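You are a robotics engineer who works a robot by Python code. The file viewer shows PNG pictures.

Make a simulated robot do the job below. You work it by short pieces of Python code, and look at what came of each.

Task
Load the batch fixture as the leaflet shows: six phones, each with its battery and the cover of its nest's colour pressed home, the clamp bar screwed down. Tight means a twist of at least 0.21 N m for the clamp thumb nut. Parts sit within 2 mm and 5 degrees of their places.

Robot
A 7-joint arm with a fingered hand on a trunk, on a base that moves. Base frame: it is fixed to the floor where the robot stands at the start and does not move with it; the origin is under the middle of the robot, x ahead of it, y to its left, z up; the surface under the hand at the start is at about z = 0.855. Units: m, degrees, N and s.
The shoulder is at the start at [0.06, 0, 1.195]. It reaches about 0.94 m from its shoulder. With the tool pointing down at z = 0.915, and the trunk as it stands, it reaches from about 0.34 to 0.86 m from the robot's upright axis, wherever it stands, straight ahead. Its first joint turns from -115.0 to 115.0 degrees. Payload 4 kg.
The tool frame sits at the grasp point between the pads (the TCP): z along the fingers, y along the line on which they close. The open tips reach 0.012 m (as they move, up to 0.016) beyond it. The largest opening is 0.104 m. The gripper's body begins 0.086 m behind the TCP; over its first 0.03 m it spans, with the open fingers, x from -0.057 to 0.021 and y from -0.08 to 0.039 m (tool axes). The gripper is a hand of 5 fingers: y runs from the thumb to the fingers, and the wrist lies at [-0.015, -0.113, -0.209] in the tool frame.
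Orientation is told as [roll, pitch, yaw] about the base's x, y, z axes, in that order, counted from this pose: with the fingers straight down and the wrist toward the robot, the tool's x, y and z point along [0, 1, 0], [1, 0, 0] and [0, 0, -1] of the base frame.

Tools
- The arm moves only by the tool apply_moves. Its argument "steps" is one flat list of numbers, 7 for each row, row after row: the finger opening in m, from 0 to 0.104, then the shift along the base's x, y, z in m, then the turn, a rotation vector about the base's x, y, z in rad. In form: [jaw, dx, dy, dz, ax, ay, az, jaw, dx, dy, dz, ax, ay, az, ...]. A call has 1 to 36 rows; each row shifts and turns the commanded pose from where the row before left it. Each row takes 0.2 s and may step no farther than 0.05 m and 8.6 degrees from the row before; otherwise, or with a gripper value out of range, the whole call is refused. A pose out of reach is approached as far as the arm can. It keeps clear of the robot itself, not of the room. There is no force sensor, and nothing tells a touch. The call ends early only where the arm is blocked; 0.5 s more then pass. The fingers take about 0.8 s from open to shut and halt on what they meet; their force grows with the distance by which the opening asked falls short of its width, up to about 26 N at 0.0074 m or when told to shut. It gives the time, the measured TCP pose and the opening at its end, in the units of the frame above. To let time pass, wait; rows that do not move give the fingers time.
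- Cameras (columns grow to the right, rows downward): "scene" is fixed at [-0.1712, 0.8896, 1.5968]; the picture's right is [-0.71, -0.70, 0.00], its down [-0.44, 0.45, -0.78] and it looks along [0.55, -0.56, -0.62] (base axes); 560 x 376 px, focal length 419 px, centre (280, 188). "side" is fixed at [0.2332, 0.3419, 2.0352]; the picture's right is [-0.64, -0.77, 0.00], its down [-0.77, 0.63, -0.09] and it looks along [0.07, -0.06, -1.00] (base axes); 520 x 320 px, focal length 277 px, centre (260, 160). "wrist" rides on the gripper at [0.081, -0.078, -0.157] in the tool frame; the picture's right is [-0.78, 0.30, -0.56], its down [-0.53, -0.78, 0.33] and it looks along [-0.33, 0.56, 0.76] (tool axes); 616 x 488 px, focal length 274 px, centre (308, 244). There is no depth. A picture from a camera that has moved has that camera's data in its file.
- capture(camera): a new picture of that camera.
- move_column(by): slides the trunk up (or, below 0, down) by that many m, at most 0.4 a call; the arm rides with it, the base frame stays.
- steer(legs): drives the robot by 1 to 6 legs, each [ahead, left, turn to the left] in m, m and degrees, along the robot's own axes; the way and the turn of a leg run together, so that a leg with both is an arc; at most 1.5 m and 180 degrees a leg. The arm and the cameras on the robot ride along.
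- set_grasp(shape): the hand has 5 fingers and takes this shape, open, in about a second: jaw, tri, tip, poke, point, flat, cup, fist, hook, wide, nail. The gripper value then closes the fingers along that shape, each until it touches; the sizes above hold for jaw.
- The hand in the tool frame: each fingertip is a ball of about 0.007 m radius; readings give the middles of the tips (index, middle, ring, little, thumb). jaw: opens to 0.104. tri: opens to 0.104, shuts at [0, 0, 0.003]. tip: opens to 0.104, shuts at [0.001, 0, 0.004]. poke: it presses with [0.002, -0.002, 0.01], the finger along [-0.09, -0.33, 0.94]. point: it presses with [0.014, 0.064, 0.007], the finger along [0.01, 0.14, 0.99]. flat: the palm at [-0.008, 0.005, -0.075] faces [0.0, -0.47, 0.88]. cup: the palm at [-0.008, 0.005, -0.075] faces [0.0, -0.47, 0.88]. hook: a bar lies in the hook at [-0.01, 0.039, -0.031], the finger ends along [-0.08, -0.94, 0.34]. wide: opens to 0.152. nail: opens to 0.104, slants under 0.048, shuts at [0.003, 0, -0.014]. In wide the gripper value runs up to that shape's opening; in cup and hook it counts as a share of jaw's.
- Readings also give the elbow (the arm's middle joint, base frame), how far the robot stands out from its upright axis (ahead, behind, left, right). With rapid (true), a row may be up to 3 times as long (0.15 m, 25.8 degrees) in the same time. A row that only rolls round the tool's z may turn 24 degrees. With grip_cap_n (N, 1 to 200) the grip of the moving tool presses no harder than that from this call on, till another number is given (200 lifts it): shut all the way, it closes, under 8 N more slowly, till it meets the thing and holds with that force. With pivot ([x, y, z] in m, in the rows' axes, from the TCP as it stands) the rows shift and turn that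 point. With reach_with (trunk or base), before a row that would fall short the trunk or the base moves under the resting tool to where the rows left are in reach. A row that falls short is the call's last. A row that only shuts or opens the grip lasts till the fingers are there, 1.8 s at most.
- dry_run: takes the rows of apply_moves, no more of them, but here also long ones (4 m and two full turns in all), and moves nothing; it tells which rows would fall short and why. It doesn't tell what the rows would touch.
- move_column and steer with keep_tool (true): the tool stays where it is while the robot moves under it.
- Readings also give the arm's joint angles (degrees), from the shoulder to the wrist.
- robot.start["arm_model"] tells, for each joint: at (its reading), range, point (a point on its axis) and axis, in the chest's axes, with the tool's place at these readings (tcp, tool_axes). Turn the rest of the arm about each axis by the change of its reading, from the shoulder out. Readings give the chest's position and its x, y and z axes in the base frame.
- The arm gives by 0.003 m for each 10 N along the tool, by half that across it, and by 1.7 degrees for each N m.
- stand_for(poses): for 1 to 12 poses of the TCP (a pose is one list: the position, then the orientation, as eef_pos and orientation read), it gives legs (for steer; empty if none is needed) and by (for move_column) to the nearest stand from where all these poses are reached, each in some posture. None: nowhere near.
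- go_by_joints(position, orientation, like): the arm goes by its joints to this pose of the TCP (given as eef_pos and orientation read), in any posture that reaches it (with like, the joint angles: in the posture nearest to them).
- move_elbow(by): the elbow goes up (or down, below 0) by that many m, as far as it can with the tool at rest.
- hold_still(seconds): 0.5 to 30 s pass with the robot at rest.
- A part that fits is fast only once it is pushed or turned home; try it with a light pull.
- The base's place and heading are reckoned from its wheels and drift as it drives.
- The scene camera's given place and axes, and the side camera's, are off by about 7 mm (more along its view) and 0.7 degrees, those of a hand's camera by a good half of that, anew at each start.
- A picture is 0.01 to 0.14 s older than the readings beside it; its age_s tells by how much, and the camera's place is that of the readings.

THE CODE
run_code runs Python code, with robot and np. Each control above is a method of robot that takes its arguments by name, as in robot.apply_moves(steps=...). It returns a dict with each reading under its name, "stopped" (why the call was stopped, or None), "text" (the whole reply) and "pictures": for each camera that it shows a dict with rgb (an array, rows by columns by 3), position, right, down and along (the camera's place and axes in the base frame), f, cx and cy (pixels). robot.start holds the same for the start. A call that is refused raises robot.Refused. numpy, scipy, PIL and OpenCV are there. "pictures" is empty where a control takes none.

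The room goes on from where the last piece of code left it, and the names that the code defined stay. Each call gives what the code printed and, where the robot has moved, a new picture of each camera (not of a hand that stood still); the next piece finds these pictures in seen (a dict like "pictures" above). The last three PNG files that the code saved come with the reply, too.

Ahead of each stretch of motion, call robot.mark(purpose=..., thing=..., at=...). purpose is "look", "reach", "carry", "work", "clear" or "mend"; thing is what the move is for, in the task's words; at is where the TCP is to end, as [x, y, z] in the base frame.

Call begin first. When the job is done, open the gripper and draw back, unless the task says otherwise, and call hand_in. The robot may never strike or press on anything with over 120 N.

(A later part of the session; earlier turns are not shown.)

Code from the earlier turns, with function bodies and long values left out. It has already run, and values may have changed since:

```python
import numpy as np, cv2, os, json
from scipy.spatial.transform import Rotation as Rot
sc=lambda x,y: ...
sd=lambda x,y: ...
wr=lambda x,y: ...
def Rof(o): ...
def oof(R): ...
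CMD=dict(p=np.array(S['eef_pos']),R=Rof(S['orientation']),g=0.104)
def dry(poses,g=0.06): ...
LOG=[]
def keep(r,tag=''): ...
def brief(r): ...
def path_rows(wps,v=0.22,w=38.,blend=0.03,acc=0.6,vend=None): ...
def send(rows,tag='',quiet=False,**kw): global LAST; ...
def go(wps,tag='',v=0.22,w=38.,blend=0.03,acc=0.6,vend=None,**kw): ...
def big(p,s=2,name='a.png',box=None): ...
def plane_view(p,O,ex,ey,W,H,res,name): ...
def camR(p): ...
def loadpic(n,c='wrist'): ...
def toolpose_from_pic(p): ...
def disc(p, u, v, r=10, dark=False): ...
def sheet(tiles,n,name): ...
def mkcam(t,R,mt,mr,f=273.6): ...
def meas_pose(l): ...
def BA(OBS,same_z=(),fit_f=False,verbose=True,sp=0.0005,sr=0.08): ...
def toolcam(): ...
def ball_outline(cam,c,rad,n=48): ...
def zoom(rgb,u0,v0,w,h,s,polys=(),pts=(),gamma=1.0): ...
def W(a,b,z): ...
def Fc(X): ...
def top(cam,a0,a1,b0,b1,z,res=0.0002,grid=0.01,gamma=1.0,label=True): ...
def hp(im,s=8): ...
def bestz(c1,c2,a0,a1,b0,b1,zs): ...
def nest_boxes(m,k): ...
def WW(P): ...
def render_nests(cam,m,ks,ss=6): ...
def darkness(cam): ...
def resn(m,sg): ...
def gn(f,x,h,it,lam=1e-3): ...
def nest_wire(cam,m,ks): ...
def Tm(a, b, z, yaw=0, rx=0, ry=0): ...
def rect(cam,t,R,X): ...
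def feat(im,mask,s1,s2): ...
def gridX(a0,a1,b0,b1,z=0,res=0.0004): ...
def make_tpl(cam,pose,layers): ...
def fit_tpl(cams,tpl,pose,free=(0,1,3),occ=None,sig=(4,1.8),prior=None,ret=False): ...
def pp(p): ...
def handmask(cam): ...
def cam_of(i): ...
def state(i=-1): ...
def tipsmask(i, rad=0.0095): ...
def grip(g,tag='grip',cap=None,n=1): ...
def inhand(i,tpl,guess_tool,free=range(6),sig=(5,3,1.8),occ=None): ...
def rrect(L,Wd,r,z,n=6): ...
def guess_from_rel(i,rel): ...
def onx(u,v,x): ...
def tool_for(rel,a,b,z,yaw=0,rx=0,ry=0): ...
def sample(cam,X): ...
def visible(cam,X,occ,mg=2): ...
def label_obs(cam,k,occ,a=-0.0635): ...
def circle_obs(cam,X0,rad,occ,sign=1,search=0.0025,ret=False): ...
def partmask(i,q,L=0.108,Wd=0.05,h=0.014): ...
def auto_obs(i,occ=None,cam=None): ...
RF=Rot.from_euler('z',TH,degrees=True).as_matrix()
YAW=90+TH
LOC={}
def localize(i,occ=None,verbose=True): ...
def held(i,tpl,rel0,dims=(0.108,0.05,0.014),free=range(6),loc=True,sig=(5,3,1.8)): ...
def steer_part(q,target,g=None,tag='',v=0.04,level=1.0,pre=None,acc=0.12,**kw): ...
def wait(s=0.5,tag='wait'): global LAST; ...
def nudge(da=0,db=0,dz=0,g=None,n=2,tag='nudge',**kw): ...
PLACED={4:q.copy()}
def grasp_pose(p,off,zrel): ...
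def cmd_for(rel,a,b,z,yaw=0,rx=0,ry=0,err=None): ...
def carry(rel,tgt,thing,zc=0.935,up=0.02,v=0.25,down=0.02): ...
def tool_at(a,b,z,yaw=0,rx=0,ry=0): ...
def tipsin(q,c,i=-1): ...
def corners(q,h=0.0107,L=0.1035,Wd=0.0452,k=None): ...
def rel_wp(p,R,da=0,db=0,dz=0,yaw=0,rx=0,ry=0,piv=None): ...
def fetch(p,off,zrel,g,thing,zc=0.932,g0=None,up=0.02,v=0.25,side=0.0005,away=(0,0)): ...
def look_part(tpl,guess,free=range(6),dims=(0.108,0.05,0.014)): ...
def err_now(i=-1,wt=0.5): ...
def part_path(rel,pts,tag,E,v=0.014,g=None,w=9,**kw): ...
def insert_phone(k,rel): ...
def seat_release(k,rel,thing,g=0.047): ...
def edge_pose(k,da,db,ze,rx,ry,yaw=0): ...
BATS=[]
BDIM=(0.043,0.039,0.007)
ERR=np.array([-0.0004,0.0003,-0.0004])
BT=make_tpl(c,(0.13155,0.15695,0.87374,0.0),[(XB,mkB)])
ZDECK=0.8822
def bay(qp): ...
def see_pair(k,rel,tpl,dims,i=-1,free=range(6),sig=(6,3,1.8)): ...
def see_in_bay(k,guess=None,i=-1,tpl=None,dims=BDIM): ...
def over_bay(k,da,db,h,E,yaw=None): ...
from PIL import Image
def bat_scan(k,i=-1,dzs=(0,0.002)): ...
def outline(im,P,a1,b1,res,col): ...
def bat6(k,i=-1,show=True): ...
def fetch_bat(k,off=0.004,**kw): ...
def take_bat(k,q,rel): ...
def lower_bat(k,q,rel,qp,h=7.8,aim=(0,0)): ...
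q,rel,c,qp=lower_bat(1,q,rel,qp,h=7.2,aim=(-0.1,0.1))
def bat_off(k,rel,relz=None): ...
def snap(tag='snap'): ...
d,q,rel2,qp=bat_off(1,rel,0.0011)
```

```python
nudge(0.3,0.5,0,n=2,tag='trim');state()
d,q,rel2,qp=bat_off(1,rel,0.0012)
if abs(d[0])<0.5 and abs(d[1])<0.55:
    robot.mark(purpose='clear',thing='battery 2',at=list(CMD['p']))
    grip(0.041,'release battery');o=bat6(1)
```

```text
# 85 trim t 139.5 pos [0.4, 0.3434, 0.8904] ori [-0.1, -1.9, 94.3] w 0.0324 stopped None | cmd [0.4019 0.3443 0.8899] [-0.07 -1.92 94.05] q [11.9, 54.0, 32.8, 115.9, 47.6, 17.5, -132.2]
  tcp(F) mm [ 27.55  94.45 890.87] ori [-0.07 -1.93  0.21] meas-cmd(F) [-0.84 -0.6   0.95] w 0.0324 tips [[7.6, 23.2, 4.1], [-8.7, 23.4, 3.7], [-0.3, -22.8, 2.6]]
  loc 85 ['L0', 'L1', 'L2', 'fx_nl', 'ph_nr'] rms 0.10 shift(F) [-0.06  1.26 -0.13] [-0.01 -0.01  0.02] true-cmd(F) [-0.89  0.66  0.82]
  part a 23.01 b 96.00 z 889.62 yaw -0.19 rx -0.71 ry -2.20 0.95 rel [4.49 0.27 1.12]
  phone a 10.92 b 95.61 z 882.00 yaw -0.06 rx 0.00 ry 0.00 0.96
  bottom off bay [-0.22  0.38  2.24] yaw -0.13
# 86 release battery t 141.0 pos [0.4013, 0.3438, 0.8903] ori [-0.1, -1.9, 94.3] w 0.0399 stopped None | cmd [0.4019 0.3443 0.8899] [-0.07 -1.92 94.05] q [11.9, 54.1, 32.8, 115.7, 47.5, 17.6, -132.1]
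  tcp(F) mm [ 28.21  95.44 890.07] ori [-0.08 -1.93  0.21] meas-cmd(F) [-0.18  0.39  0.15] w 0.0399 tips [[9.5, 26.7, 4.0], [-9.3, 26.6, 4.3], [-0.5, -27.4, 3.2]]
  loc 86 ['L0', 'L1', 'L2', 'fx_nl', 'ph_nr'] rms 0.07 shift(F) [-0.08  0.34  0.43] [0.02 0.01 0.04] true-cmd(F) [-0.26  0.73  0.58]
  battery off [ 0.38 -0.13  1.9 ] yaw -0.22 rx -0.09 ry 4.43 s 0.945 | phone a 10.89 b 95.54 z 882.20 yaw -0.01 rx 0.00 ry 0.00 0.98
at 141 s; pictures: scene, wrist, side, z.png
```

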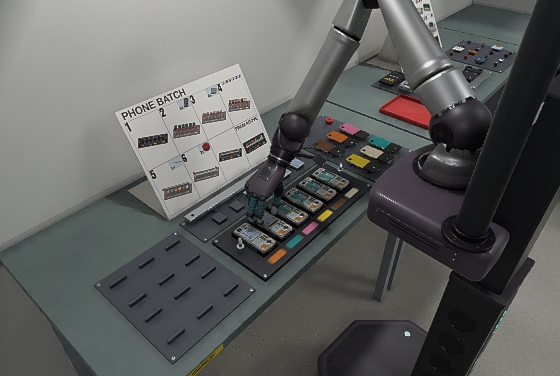

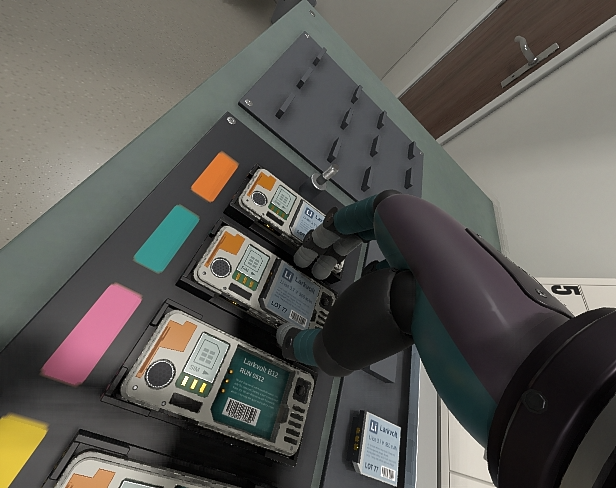

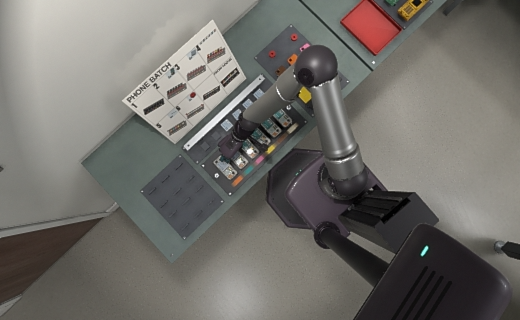

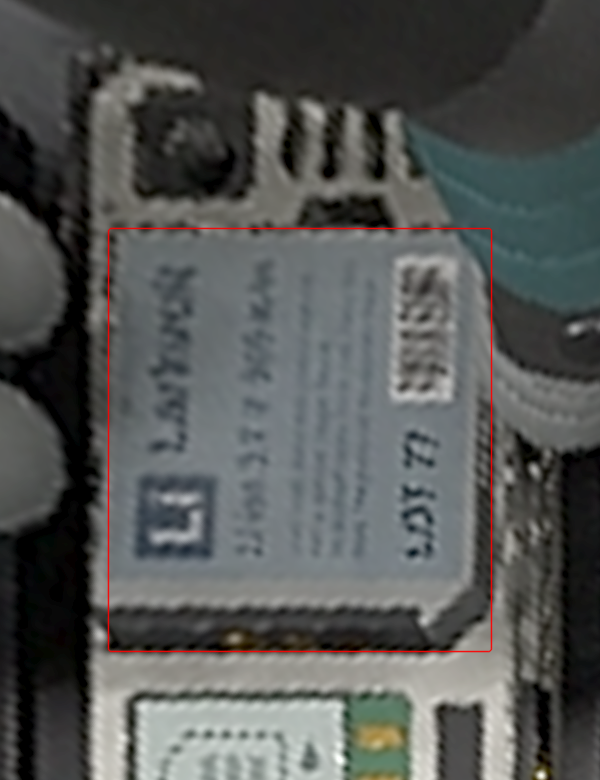

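```python
def press_bat(k,qp):
    PLACED[k]=qp;b=bay(qp);R=Rof([0,0,YAW])
    tgt=W(b[0]-0.0015,b[1]-0.003,0.8852)-RF@ERR
    robot.mark(purpose='work',thing='press battery %d home'%(k+1),at=list(tgt))
    c0=CMD['p'];d=tgt-c0;rv=Rot.from_matrix(R@CMD['R'].T).as_rotvec();up=0.900-c0[2];g=CMD['g']
    rows=[[g*0.9,0,0,up*0.7,0,0,0],[0,d[0]/2,d[1]/2,up*0.3,*(rv/2)],[0,d[0]/2,d[1]/2,0,*(rv/2)],[0,0,0,-0.002,0,0,0]]
    rest=tgt[2]-0.898
    rows+=[[0,0,0,rest*f,0,0,0] for f in(0.35,0.35,0.3)]
    r=send(rows,'press battery',grip_cap_n=20);state();return bat6(k)
o=press_bat(1,o[1])
```

```text
# 87 press battery t 143.0 pos [0.3959, 0.3388, 0.8921] ori [0.2, -0.1, 93.9] w 0.0027 stopped None | cmd [0.3961 0.341  0.8856] [ 0.    0.   94.07] q [9.7, 52.2, 30.8, 116.9, 49.7, 17.2, -132.3]
  tcp(F) mm [ 22.07  90.24 891.84] ori [ 0.14 -0.09 -0.24] meas-cmd(F) [-0.27 -2.01  6.24] w 0.0027 tips [[8.6, 2.1, 3.1], [-8.8, 4.3, 2.3], [0.6, -8.7, 2.2]]
  loc 87 ['L0', 'L1', 'L2', 'fx_nl', 'ph_nr'] rms 0.08 shift(F) [-0.22  1.72  0.47] [0.03 0.01 0.04] true-cmd(F) [-0.49 -0.28  6.71]
  battery off [ 2.07  2.99 -4.6 ] yaw 1.60 rx 4.08 ry -4.61 s 0.974 | phone a 10.93 b 95.55 z 882.20 yaw 0.02 rx 0.00 ry 0.00 0.96
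at 143 s; pictures: scene, wrist, side, z.png
```

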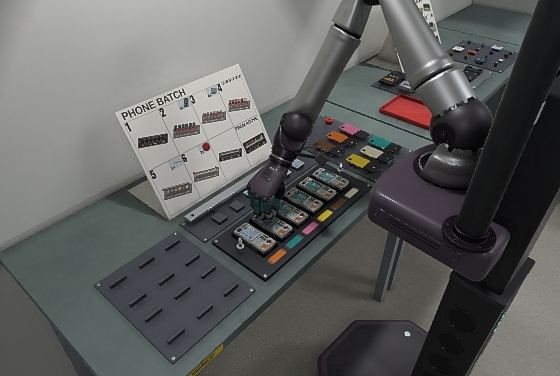

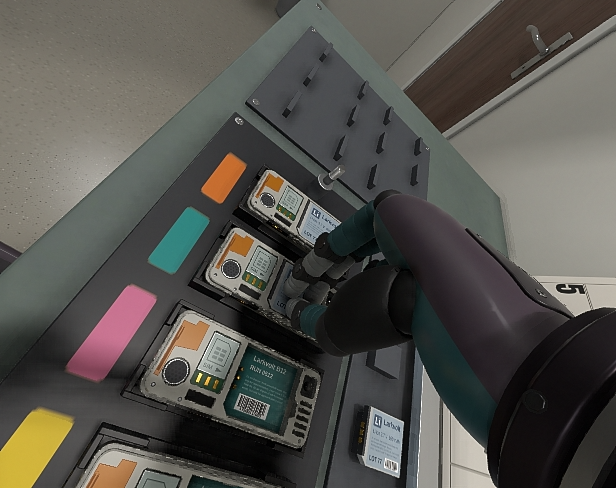

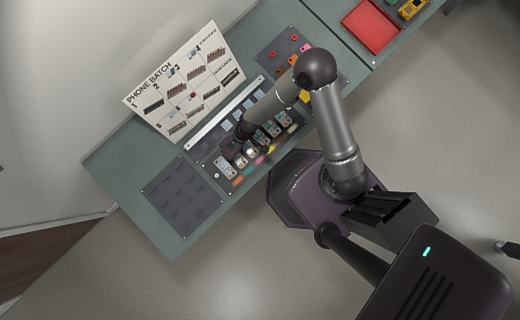

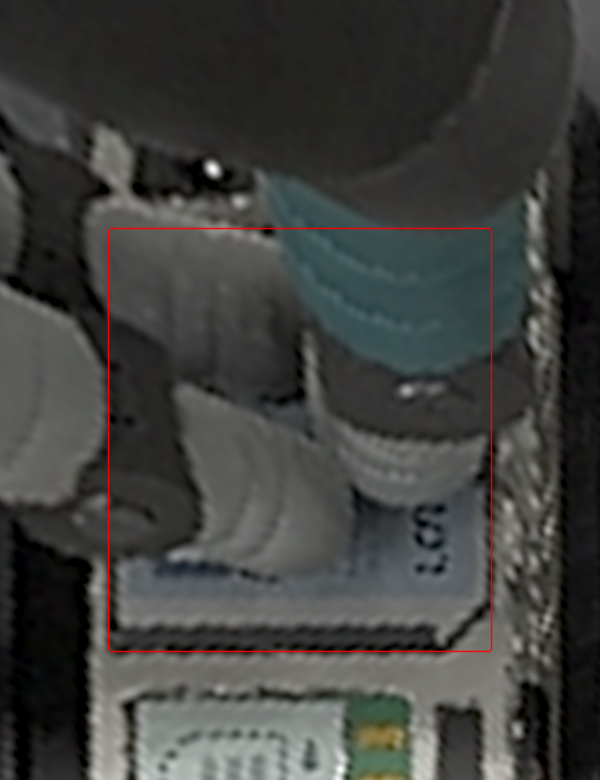

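```python
q,rel,c=fetch_bat(2)
o=bat6(1)
```

```text
# 88 at battery 3 t 145.4 pos [0.5203, 0.289, 0.8751] ori [0.1, -2.1, 94.0] w 0.0426 stopped None | cmd [0.5196 0.2894 0.8751] [ 0.   -2.   94.09] q [9.0, 58.9, 19.8, 94.0, 39.0, 36.9, -125.5]
  tcp(F) mm [142.23  32.34 875.34] ori [ 0.03 -2.06 -0.08] meas-cmd(F) [0.38 0.36 0.23] w 0.0426 tips [[9.4, 27.7, 3.8], [-8.0, 29.6, 3.5], [-0.4, -29.0, 3.0]]
  loc 88 ['bt_nl', 'fx_fl', 'ph_fr'] rms 1.12 shift(F) [ 0.33 -0.79  0.28] [ 0.01 -0.01 -0.03] true-cmd(F) [ 0.71 -0.43  0.51]
  part a 137.28 b 30.85 z 873.77 yaw -0.03 rx 0.00 ry 0.00 score 0.95 rel [ 5.28 -0.78  1.82]
  tips in part frame [[-4.1, 28.5, -0.9], [13.3, 30.4, -0.6], [5.6, -28.2, -2.2]]
  loc 88 ['bt_nl', 'fx_fl', 'ph_fr'] rms 1.12 shift(F) [ 0.33 -0.79  0.28] [ 0.01 -0.01 -0.03] true-cmd(F) [ 0.71 -0.43  0.51]
  battery off [-0.08 -0.25  0.33] yaw 0.36 rx -0.12 ry 0.01 s 0.948 | phone a 10.79 b 96.04 z 882.20 yaw 0.08 rx 0.00 ry 0.00 0.86
at 145 s; pictures: scene, wrist, side, z.png
```

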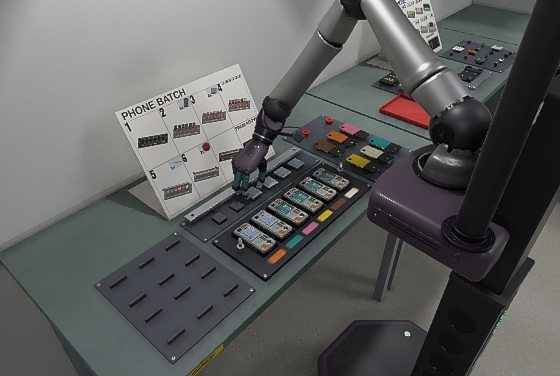

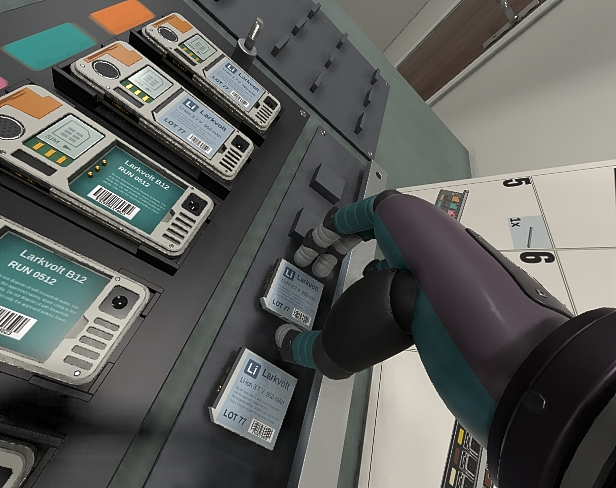

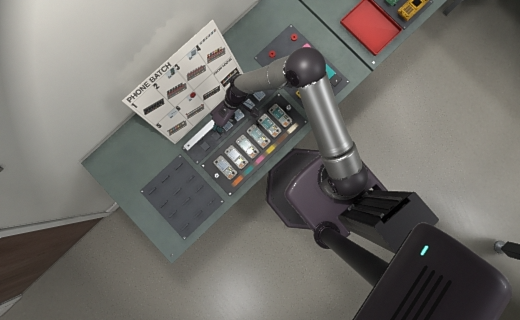

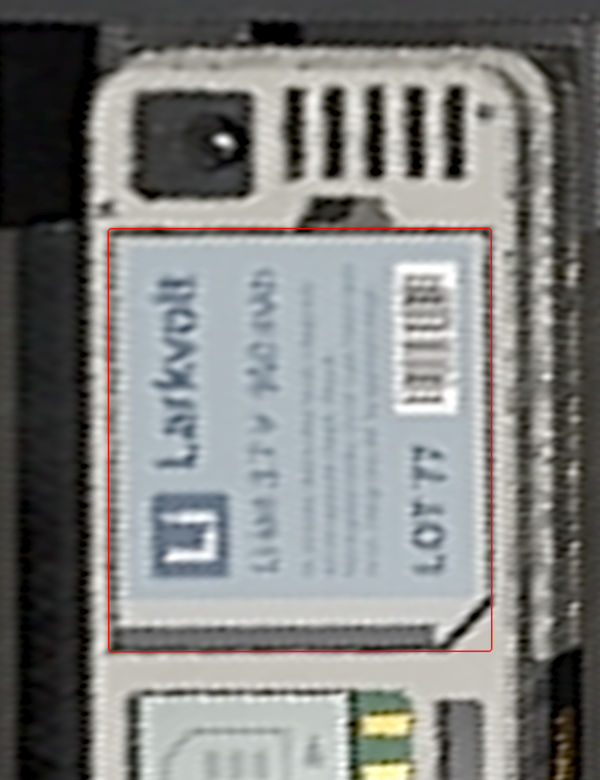

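```python
def take_bat(k,q,rel):
    dz=-(rel[0][2]-0.0011)
    if abs(dz)>0.0005:
        send([[0.04,0,0,dz,0,0,0],[0,0,0,0,0,0,0]],'grip battery',grip_cap_n=10);state()
    else: grip(0.0,'grip battery',cap=10)
    q,rel,c=look_part(BT,q,free=(0,1,2,3),dims=BDIM)
    assert rel[0][2]<0.0021,'grip high'
    b=bay(PLACED[k]);relz=[rel[0][2]]
    carry(rel,(b[0],b[1],0.8893,b[3],0,0),'battery %d'%(k+1),zc=0.909,up=0.015,down=0.010,v=0.15)
    d,q,rel2,qp=bat_off(k,rel,rel[0][2]);tipsin(q,LOC[len(LOG)-1]);PLACED[k]=qp
    return d,q,rel,qp
d,q,rel,qp=take_bat(2,q,rel)
```

```text
# 89 grip battery t 146.6 pos [0.5187, 0.2891, 0.8735] ori [0.1, -2.1, 94.0] w 0.0332 stopped None | cmd [0.5196 0.2894 0.8744] [ 0.   -2.   94.09] q [9.1, 59.0, 19.8, 94.0, 39.0, 36.8, -125.6]
  tcp(F) mm [141.49  32.31 873.88] ori [ 0.02 -2.04 -0.07] meas-cmd(F) [-0.36  0.33 -0.51] w 0.0332 tips [[9.3, 22.4, 3.9], [-9.0, 23.2, 3.3], [-0.2, -25.5, 3.3]]
  loc 89 ['bt_nl', 'fx_fl', 'ph_fr'] rms 0.15 shift(F) [ 0.51 -0.15  0.62] [ 0.02 -0.   -0.02] true-cmd(F) [0.15 0.18 0.12]
  part a 136.96 b 31.19 z 873.18 yaw 0.82 rx 0.00 ry 0.00 score 0.95 rel [ 5.04 -1.03  1.28]
  tips in part frame [[-3.9, 23.6, -1.8], [14.4, 24.1, -1.2], [4.9, -24.5, -2.9]]
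# 90 over battery 3 t 149.1 pos [0.4074, 0.2817, 0.8919] ori [-0.1, -2.2, 94.0] w 0.0314 stopped None | cmd [0.4067 0.2826 0.891 ] [ 0.02 -2.06 93.8 ] q [18.2, 51.8, 27.9, 117.2, 46.8, 24.3, -138.2]
  tcp(F) mm [ 29.49  32.18 891.44] ori [-0.13 -2.11 -0.06] meas-cmd(F) [ 0.75 -1.02  0.42] w 0.0314 tips [[8.8, 21.6, 4.1], [-9.6, 22.8, 4.1], [-0.2, -25.5, 3.3]]
  loc 90 ['L0', 'L1', 'L2', 'L3', 'fx_fl', 'fx_nl', 'ph_nr'] rms 0.13 shift(F) [-0.42  0.43 -0.03] [-0.04  0.03 -0.  ] true-cmd(F) [ 0.34 -0.59  0.39]
  part a 24.54 b 31.79 z 888.83 yaw 0.83 rx 0.01 ry 1.02 0.96 rel [ 4.53 -0.91  2.53]
  phone a 10.86 b 32.31 z 882.28 yaw 0.34 rx 0.00 ry 0.00 0.97
  bottom off bay [ 0.43 -1.25  2.5 ] yaw 0.49
  tips in part frame [[-3.9, 22.6, -0.8], [14.5, 23.5, -0.4], [4.4, -24.6, -1.6]]
at 149 s; pictures: scene, wrist, side
```

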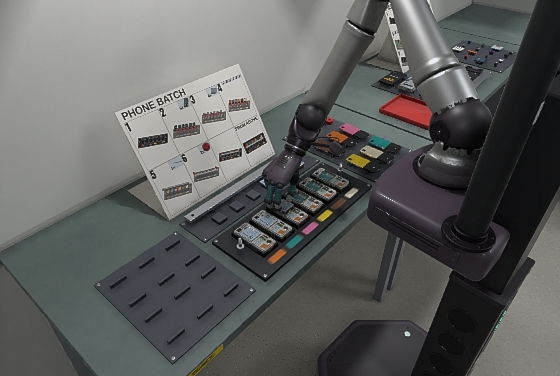

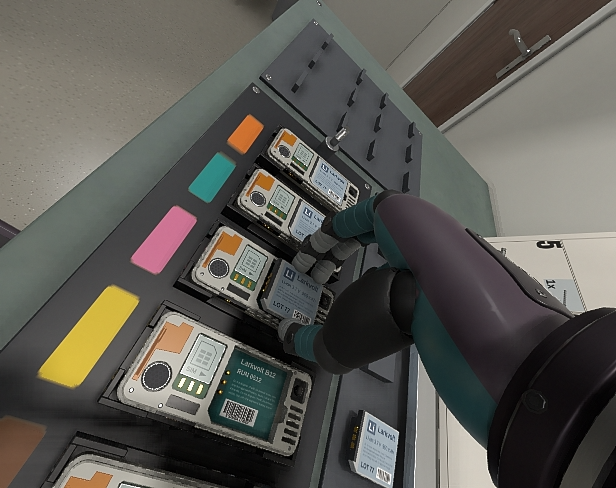

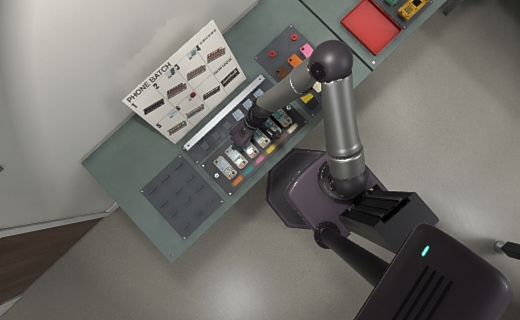

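```python
import io,contextlib
def multi_off(k,rel,tpl=None,dims=BDIM,n=3,th=0.0053,ref=bay):
    tpl=BT if tpl is None else tpl
    ps=[robot.capture(camera='wrist')['pictures']['wrist'] for _ in range(n)]
    p=dict(ps[-1]);p['rgb']=np.mean([x['rgb'].astype(float) for x in ps],0).round().astype(np.uint8)
    l=dict(LOG[-1]);l['pic']=p;l['tag']='snap';LOG.append(l)
    with contextlib.redirect_stdout(io.StringIO()): q,rel2,c,qp=see_pair(k,rel,tpl,dims)
    t,R=Tm(*q);d=(Fc(t+R@[0,0,-th])-ref(qp)[:3])*1e3
    print('  avg: bottom off',d.round(2),'yaw %.2f rx %.2f ry %.2f'%(q[3]-qp[3],q[4],q[5]),'rel',(rel2[0]*1e3).round(2),'phone',pp(qp));return d,q,rel2,qp
for _ in range(2): d,q,rel2,qp=multi_off(2,rel)
```

```text
avg: bottom off [ 0.73 -0.88  1.83] yaw 0.70 rx 0.21 ry 1.50 rel [ 4.79 -1.18  1.99] phone a 10.87 b 32.32 z 882.24 yaw 0.31 rx 0.00 ry 0.00
  avg: bottom off [ 1.04 -0.57  1.26] yaw 0.56 rx 0.05 ry 1.10 rel [ 4.52 -0.88  2.58] phone a 10.87 b 32.33 z 882.23 yaw 0.31 rx 0.00 ry 0.00
at 149 s; pictures: none, as the robot has not moved
```

```python
def trim(da,db,dz=0,dyaw=0,n=2):
    d=RF@np.array([da,db,dz])*1e-3/n
    r=send([[CMD['g'],*d,0,0,np.radians(dyaw)/n]]*n,'trim');state();return r
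def avg_off(k,rel,**kw):
    o=[multi_off(k,rel,**kw) for _ in range(2)];return (o[0][0]+o[1][0])/2,(o[0][1]+o[1][1])/2,o[1][2],o[1][3]
def try_release(k,d,tol=(0.5,0.55)):
    if abs(d[0])<tol[0] and abs(d[1])<tol[1]:
        robot.mark(purpose='clear',thing='battery %d'%(k+1),at=list(CMD['p']))
        grip(0.041,'release battery');return bat6(k)
trim(-0.8,0.6,-0.4,-0.5)
d,q,rel2,qp=avg_off(2,rel2)
o=try_release(2,d)
```

```text
# 93 trim t 149.8 pos [0.4067, 0.2829, 0.8908] ori [0.0, -2.0, 93.5] w 0.0314 stopped None | cmd [0.4058 0.2831 0.8906] [ 0.02 -2.06 93.3 ] q [18.4, 51.9, 28.2, 117.4, 47.2, 23.7, -138.2]
  tcp(F) mm [ 28.26  33.41 890.3 ] ori [-0.   -2.03 -0.57] meas-cmd(F) [ 0.32 -0.38 -0.31] w 0.0314 tips [[8.8, 21.6, 4.1], [-9.6, 22.8, 4.1], [-0.2, -25.5, 3.3]]
  avg: bottom off [0.39 0.46 0.84] yaw 0.19 rx 0.21 ry 1.34 rel [ 4.49 -0.84  2.68] phone a 10.95 b 32.35 z 882.00 yaw 0.21 rx 0.00 ry 0.00
  avg: bottom off [0.4  0.45 0.79] yaw 0.09 rx 0.06 ry 1.29 rel [ 4.51 -0.87  2.62] phone a 10.92 b 32.31 z 882.11 yaw 0.25 rx 0.00 ry 0.00
# 96 release battery t 151.2 pos [0.4066, 0.283, 0.8908] ori [0.0, -2.0, 93.5] w 0.0398 stopped None | cmd [0.4058 0.2831 0.8906] [ 0.02 -2.06 93.3 ] q [18.4, 51.9, 28.2, 117.4, 47.2, 23.7, -138.2]
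  tcp(F) mm [ 28.21  33.49 890.27] ori [-0.01 -2.03 -0.56] meas-cmd(F) [ 0.28 -0.3  -0.35] w 0.0398 tips [[9.2, 28.5, 4.3], [-9.1, 26.9, 3.7], [0.9, -29.5, 3.1]]
  loc 96 ['L0', 'L1', 'L2', 'L3', 'fx_fl', 'fx_nl', 'ph_nr'] rms 0.10 shift(F) [0.23 0.06 0.55] [-0.01  0.04 -0.02] true-cmd(F) [ 0.51 -0.24  0.2 ]
  battery off [ 0.26 -0.5   1.95] yaw -0.16 rx 0.00 ry 4.61 s 0.950 | phone a 10.91 b 32.27 z 882.20 yaw 0.25 rx 0.00 ry 0.00 0.97
at 151 s; pictures: scene, wrist, side, z.png
```

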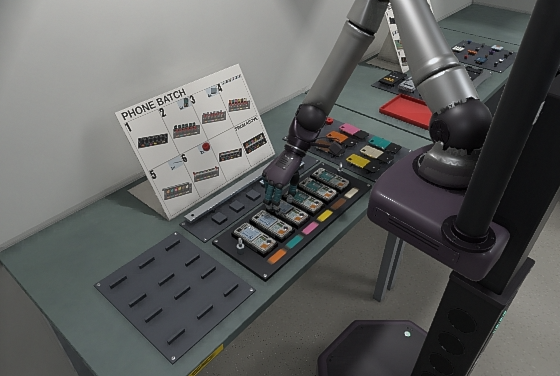

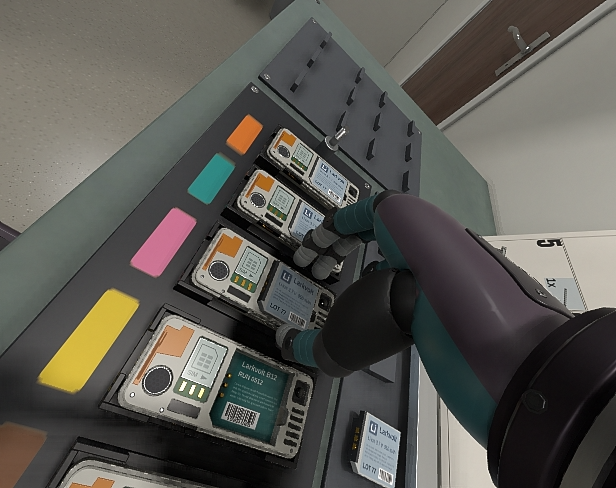

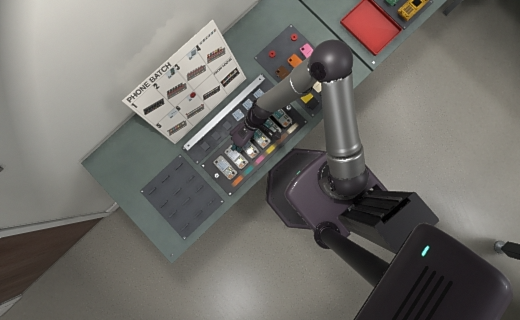

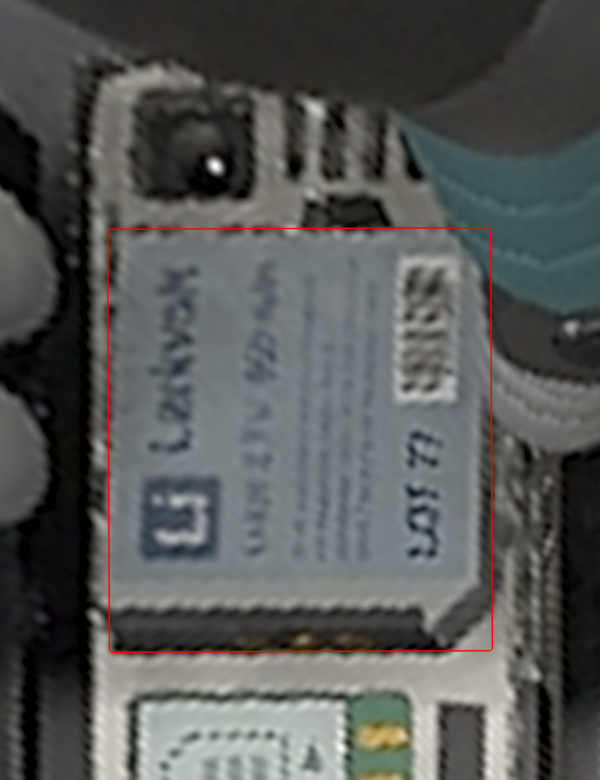

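```python
def fetch_bat(k,off=0.004,**kw):
    p=np.r_[BATS[k][:4],2.0,0]
    r=fetch(p,off,0.0008,0.043,'battery %d'%(k+1),zc=0.918,side=0.0002,**kw)
    q,rel,c=look_part(BT,np.r_[BATS[k][:4],0,0],free=(0,1,2,3),dims=BDIM);return q,rel,c
o=press_bat(2,o[1])
zz=Fc(meas_pose(LOG[-1])[0])[2]
if zz<0.8927:
    q,rel,c=fetch_bat(3)
    o=bat6(2)
```

```text
# 97 press battery t 153.3 pos [0.4006, 0.2773, 0.8929] ori [0.2, 0.1, 93.9] w 0.0002 stopped None | cmd [0.4006 0.278  0.8856] [ 0.    0.   94.07] q [16.8, 50.3, 27.0, 118.3, 45.9, 23.2, -136.0]
  tcp(F) mm [ 22.62  27.84 892.52] ori [ 0.19  0.16 -0.19] meas-cmd(F) [ 0.26 -1.18  6.92] w 0.0002 tips [[8.8, 2.9, 4.1], [-9.0, 3.3, 3.1], [0.8, -8.9, 2.7]]
  loc 97 ['L0', 'L1', 'L2', 'L3', 'fx_fl', 'fx_nl', 'ph_nr'] rms 0.17 shift(F) [-0.51  0.32  0.3 ] [-0.01  0.02  0.05] true-cmd(F) [-0.25 -0.86  7.22]
Traceback (most recent call last):
  File "code98", line 9, in press_bat
    r=send(rows,'press battery',grip_cap_n=20);state();return bat6(k)
                                                              ~~~~^^^
  File "code84", line 8, in bat6
    res.append(fit_tpl(c,BT,np.r_[b[0]+da,b[1],ZDECK+dz,b[3],0,ry],free=range(6),occ=tipsmask(i),sig=(5,3,1.8)))
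               ~~~~~~~^^^^^^^^^^^^^^^^^^^^^^^^^^^^^^^^^^^^^^^^^^^^^^^^^^^^^^^^^^^^^^^^^^^^^^^^^^^^^^^^^^^^^^^^^
  File "code19", line 34, in fit_tpl
    r=f(x);J=np.stack([(f(x+np.eye(len(x))[j]*h[j])-r) for j in range(len(x))],1)
  File "code19", line 31, in f
    return np.concatenate(out)
           ~~~~~~~~~~~~~~^^^^^
ValueError: need at least one array to concatenate
at 153 s; pictures: scene, wrist, side
```

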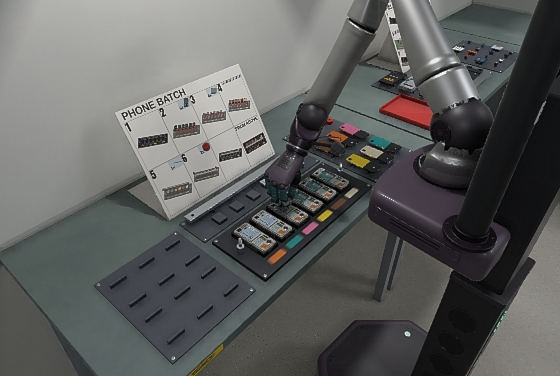

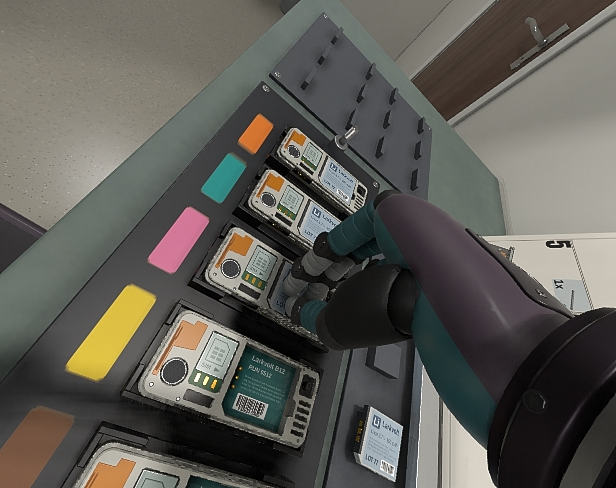

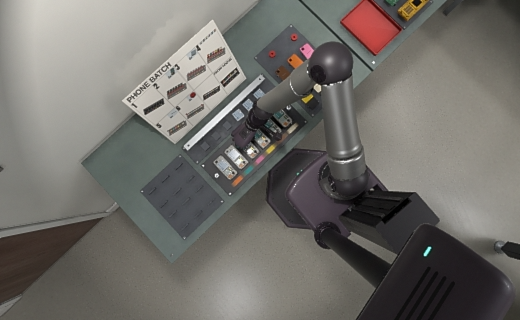

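```python
def bay_pic(k,i=-1,save=True):
    i=i%len(LOG);c=LOC.get(i) or localize(i);b=bay(PLACED[k])
    a0,a1,b0,b1=b[0]-0.034,b[0]+0.044,b[1]-0.03,b[1]+0.03
    im=top(c,a0,a1,b0,b1,ZDECK,res=0.0001,grid=0,gamma=0.7)
    t,R=Tm(b[0],b[1],ZDECK,b[3]);outline(im,t+rrect(0.0423,0.0383,0.0003,0)@R.T,a1,b1,0.0001,(255,0,0))
    if save: Image.fromarray(im).save('z.png')
    return im
def press_bat(k,qp):
    PLACED[k]=qp;b=bay(qp);R=Rof([0,0,YAW])
    tgt=W(b[0]-0.0015,b[1]-0.001,0.8852)-RF@ERR
    robot.mark(purpose='work',thing='press battery %d home'%(k+1),at=list(tgt))
    c0=CMD['p'];d=tgt-c0;rv=Rot.from_matrix(R@CMD['R'].T).as_rotvec();up=0.900-c0[2];g=CMD['g']
    rows=[[g*0.9,0,0,up*0.7,0,0,0],[0,d[0]/2,d[1]/2,up*0.3,*(rv/2)],[0,d[0]/2,d[1]/2,0,*(rv/2)],[0,0,0,-0.002,0,0,0]]
    rest=tgt[2]-0.898
    rows+=[[0,0,0,rest*f,0,0,0] for f in(0.35,0.35,0.3)]
    r=send(rows,'press battery',grip_cap_n=20);state();return bay_pic(k)
sheet([bay_pic(1,87,False),bay_pic(2,97,False)],2,'z.png')
```

```text
at 153 s; pictures: z.png
```

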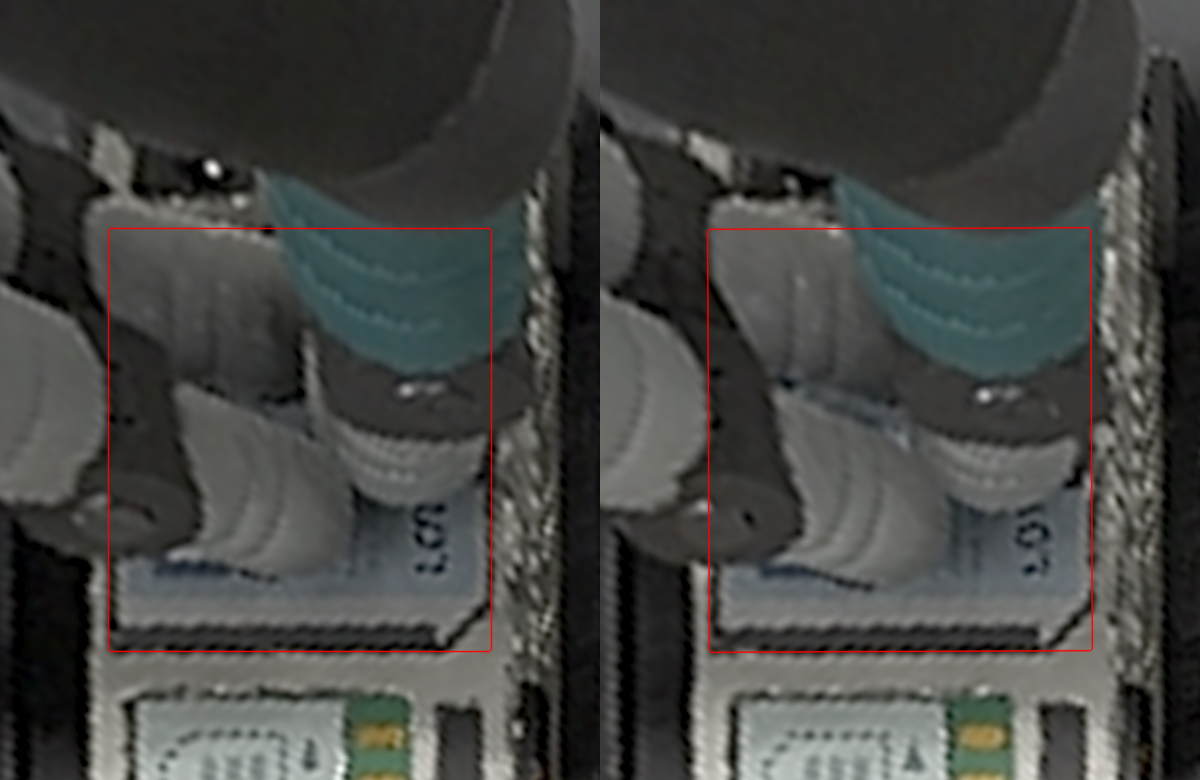

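```python
q,rel,c=fetch_bat(3)
o=bat6(2)
```

```text
# 98 at battery 4 t 156.0 pos [0.5218, 0.2226, 0.8744] ori [0.0, -2.2, 88.8] w 0.0417 stopped None | cmd [0.5228 0.2232 0.8745] [ 0.   -2.   88.72] q [16.5, 58.1, 18.0, 95.9, 40.4, 38.5, -129.5]
  tcp(F) mm [139.66 -34.36 874.8 ] ori [ 0.02 -2.18 -5.3 ] meas-cmd(F) [-0.74 -0.06  0.29] w 0.0417 tips [[9.4, 27.3, 3.8], [-8.9, 28.5, 4.0], [0.1, -29.4, 2.7]]
  loc 98 ['bt_nl', 'fx_fl'] rms 0.35 shift(F) [ 0.59 -0.04  0.53] [ 0.02  0.   -0.03] true-cmd(F) [-0.15 -0.1   0.82]
  part a 135.36 b -34.24 z 873.66 yaw -5.09 rx 0.00 ry 0.00 score 0.95 rel [ 4.88 -0.36  1.66]
  tips in part frame [[-4.4, 27.7, -1.1], [13.9, 28.9, -1.2], [4.7, -29.0, -2.2]]
  loc 98 ['bt_nl', 'fx_fl'] rms 0.35 shift(F) [ 0.59 -0.04  0.53] [ 0.02  0.   -0.03] true-cmd(F) [-0.15 -0.1   0.82]
  battery off [-0.13 -0.19  0.27] yaw 0.26 rx -0.14 ry -0.25 s 0.948 | phone a 10.51 b 32.27 z 882.20 yaw 0.19 rx 0.00 ry 0.00 0.88
at 156 s; pictures: scene, wrist, side, z.png
```

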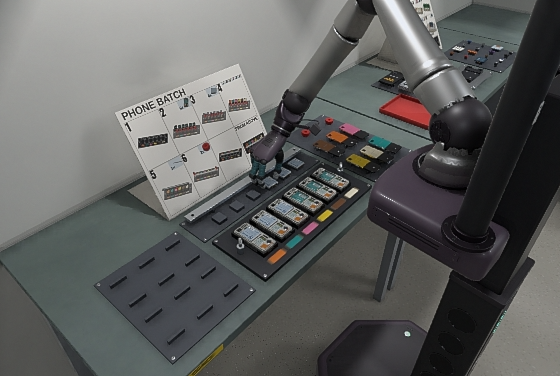

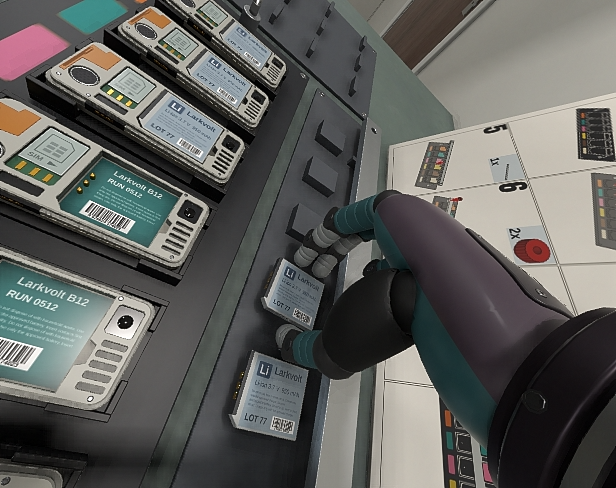

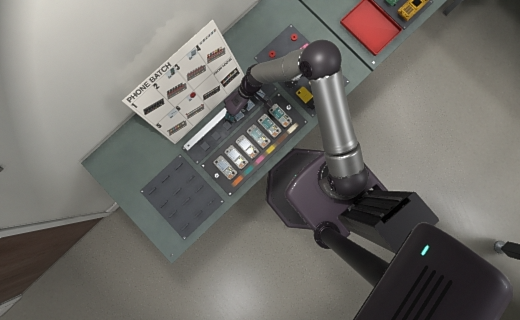

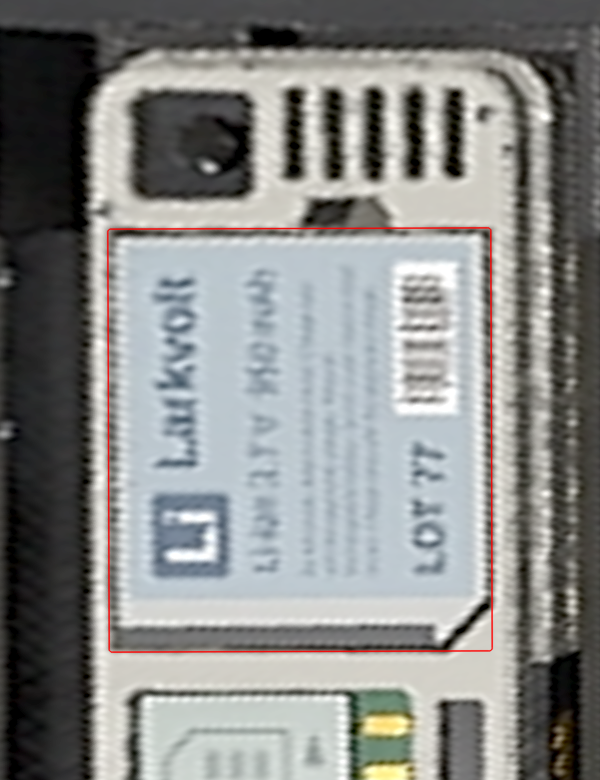

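```python
def take_bat(k,q,rel):
    dz=-(rel[0][2]-0.0007)
    if abs(dz)>0.0006:
        send([[0.04,0,0,dz,0,0,0],[0,0,0,0,0,0,0]],'grip battery',grip_cap_n=10);state()
    else: grip(0.0,'grip battery',cap=10)
    q,rel,c=look_part(BT,q,free=(0,1,2,3),dims=BDIM)
    assert rel[0][2]<0.0019,'grip high'
    b=bay(PLACED[k])
    carry(rel,(b[0],b[1],0.8895,b[3],0,0),'battery %d'%(k+1),zc=0.909,up=0.015,down=0.010,v=0.15)
    d,q,rel2,qp=avg_off(k,rel);PLACED[k]=qp
    return d,q,rel2,qp
d,q,rel,qp=take_bat(3,q,rel)
o=try_release(3,d)
```

```text
# 99 grip battery t 157.6 pos [0.5226, 0.2235, 0.8735] ori [0.0, -2.2, 88.8] w 0.0331 stopped None | cmd [0.5228 0.2232 0.8735] [ 0.   -2.   88.72] q [16.5, 58.2, 18.1, 96.0, 40.5, 38.3, -129.6]
  tcp(F) mm [139.42 -33.63 872.98] ori [ 0.09 -2.17 -5.27] meas-cmd(F) [-0.97  0.67 -0.56] w 0.0331 tips [[9.2, 22.2, 3.9], [-7.7, 23.3, 4.1], [0.2, -25.0, 3.7]]
  loc 99 ['bt_nl', 'fx_fl'] rms 1.22 shift(F) [0.6  0.16 1.06] [ 0.03  0.01 -0.03] true-cmd(F) [-0.38  0.83  0.5 ]
  part a 135.45 b -34.63 z 874.04 yaw -4.68 rx 0.00 ry 0.00 score 0.94 rel [ 4.44 -1.57 -0.05]
  tips in part frame [[-4.5, 24.0, -3.0], [12.4, 24.9, -3.2], [4.0, -23.3, -4.7]]
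# 100 over battery 4 t 159.9 pos [0.4092, 0.2194, 0.8907] ori [0.3, -2.4, 93.9] w 0.0327 stopped None | cmd [0.4104 0.2195 0.8899] [ 0.1  -2.19 94.03] q [24.8, 50.8, 23.7, 116.7, 42.3, 31.0, -141.3]
  tcp(F) mm [ 27.22 -29.34 890.23] ori [ 0.2  -2.4  -0.24] meas-cmd(F) [-0.71  0.67  0.33] w 0.0327 tips [[9.2, 22.2, 3.9], [-8.7, 23.0, 3.6], [0.2, -25.0, 3.7]]
  avg: bottom off [0.21 0.82 2.46] yaw -0.54 rx 1.19 ry 0.49 rel [ 4.15 -1.44  0.29] phone a 10.48 b -31.30 z 881.88 yaw 0.75 rx 0.00 ry 0.00
  avg: bottom off [0.39 1.02 2.17] yaw -0.52 rx 1.35 ry 0.19 rel [ 4.   -1.28  0.6 ] phone a 10.48 b -31.31 z 881.88 yaw 0.74 rx 0.00 ry 0.00
at 160 s; pictures: scene, wrist, side
```

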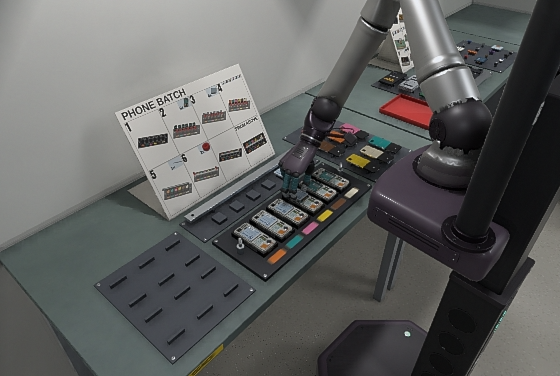

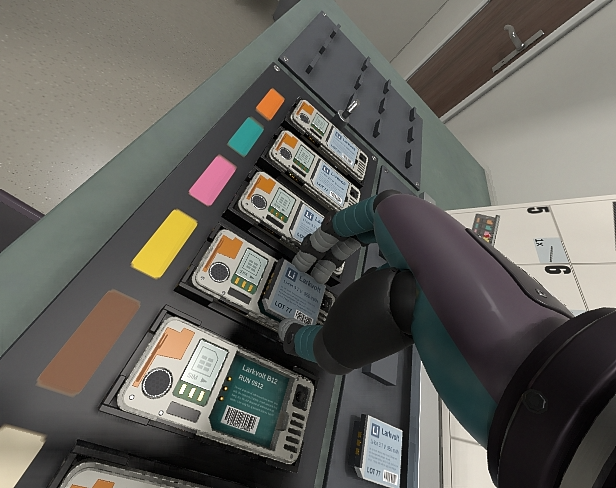

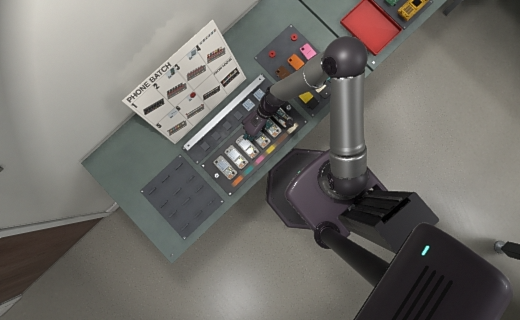

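```python
trim(-0.2,-0.55,0,0.5)
d,q,rel,qp=avg_off(3,rel)
def try_release(k,d):
    if -0.55<d[0]<0.45 and -0.4<d[1]<0.7:
        robot.mark(purpose='clear',thing='battery %d'%(k+1),at=list(CMD['p']))
        grip(0.041,'release battery');return bat6(k)
o=try_release(3,d)
```

```text
# 103 trim t 160.5 pos [0.409, 0.2192, 0.8907] ori [0.2, -2.3, 94.5] w 0.0327 stopped None | cmd [0.4102 0.2189 0.8899] [ 0.1  -2.19 94.53] q [24.5, 50.7, 23.4, 116.6, 41.8, 31.4, -141.1]
  tcp(F) mm [ 26.57 -30.18 890.58] ori [ 0.15 -2.28  0.41] meas-cmd(F) [-1.15  0.39  0.68] w 0.0327 tips [[9.2, 22.2, 3.9], [-8.7, 23.0, 3.6], [0.2, -25.0, 3.7]]
  avg: bottom off [0.11 0.73 2.12] yaw 0.04 rx 0.97 ry 0.19 rel [ 4.02 -1.32  0.53] phone a 10.45 b -31.39 z 882.03 yaw 0.69 rx 0.00 ry 0.00
  avg: bottom off [0.41 1.07 1.5 ] yaw 0.05 rx 1.18 ry -0.13 rel [ 3.75 -1.02  1.14] phone a 10.46 b -31.40 z 882.06 yaw 0.71 rx 0.00 ry 0.00
at 161 s; pictures: scene, wrist, side
```

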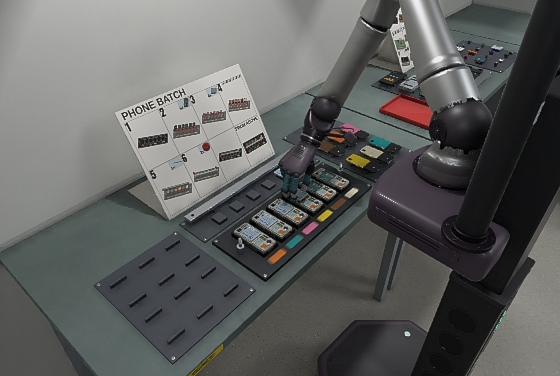

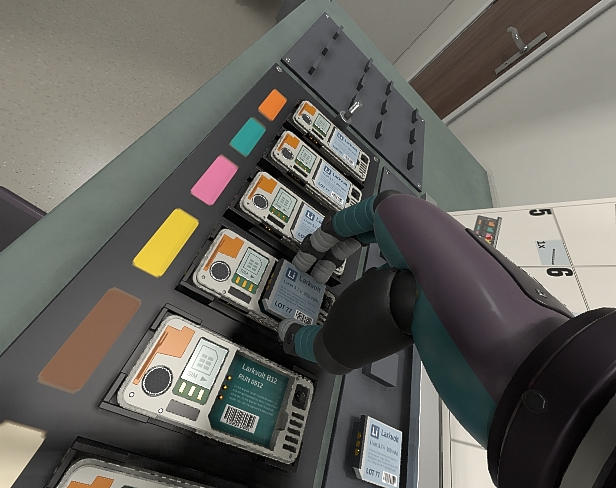

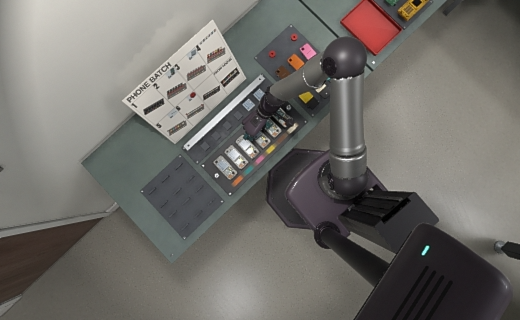

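```python
trim(-0.1,-0.45,0,0)
d,q,rel,qp=avg_off(3,rel)
o=try_release(3,d)
```

```text
# 106 trim t 161.0 pos [0.4092, 0.2186, 0.8907] ori [0.2, -2.3, 94.5] w 0.0327 stopped None | cmd [0.4101 0.2185 0.8899] [ 0.1  -2.19 94.53] q [24.5, 50.7, 23.4, 116.5, 41.8, 31.4, -141.1]
  tcp(F) mm [ 26.75 -30.7  890.58] ori [ 0.16 -2.29  0.39] meas-cmd(F) [-0.87  0.32  0.68] w 0.0327 tips [[9.2, 22.2, 3.9], [-8.7, 23.0, 3.6], [0.2, -25.0, 3.7]]
  avg: bottom off [0.42 0.52 1.79] yaw -0.14 rx 0.97 ry -0.13 rel [ 3.86 -1.14  0.87] phone a 10.46 b -31.38 z 882.01 yaw 0.74 rx 0.00 ry 0.00
  avg: bottom off [0.28 0.33 2.19] yaw -0.16 rx 0.73 ry -0.17 rel [ 4.   -1.3   0.53] phone a 10.47 b -31.39 z 881.95 yaw 0.67 rx 0.00 ry 0.00
# 109 release battery t 162.5 pos [0.4107, 0.2185, 0.8893] ori [0.1, -2.4, 94.5] w 0.0415 stopped None | cmd [0.4101 0.2185 0.8899] [ 0.1  -2.19 94.53] q [24.6, 50.8, 23.4, 116.5, 41.8, 31.5, -141.2]
  tcp(F) mm [ 28.26 -31.16 889.35] ori [ 0.14 -2.34  0.38] meas-cmd(F) [ 0.64 -0.15 -0.55] w 0.0415 tips [[9.1, 26.9, 3.7], [-8.1, 27.9, 4.3], [0.0, -29.1, 2.8]]
  loc 109 ['L0', 'L1', 'L2', 'L3', 'L4', 'fx_fl', 'fx_nl'] rms 0.10 shift(F) [-0.78  1.    0.1 ] [ 0.02  0.03 -0.07] true-cmd(F) [-0.14  0.85 -0.45]
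  battery off [0.74 0.03 3.9 ] yaw 0.16 rx 0.48 ry -4.46 s 0.955 | phone a 10.42 b -31.58 z 882.20 yaw 0.61 rx 0.00 ry 0.00 0.96
at 162 s; pictures: scene, wrist, side, z.png
```

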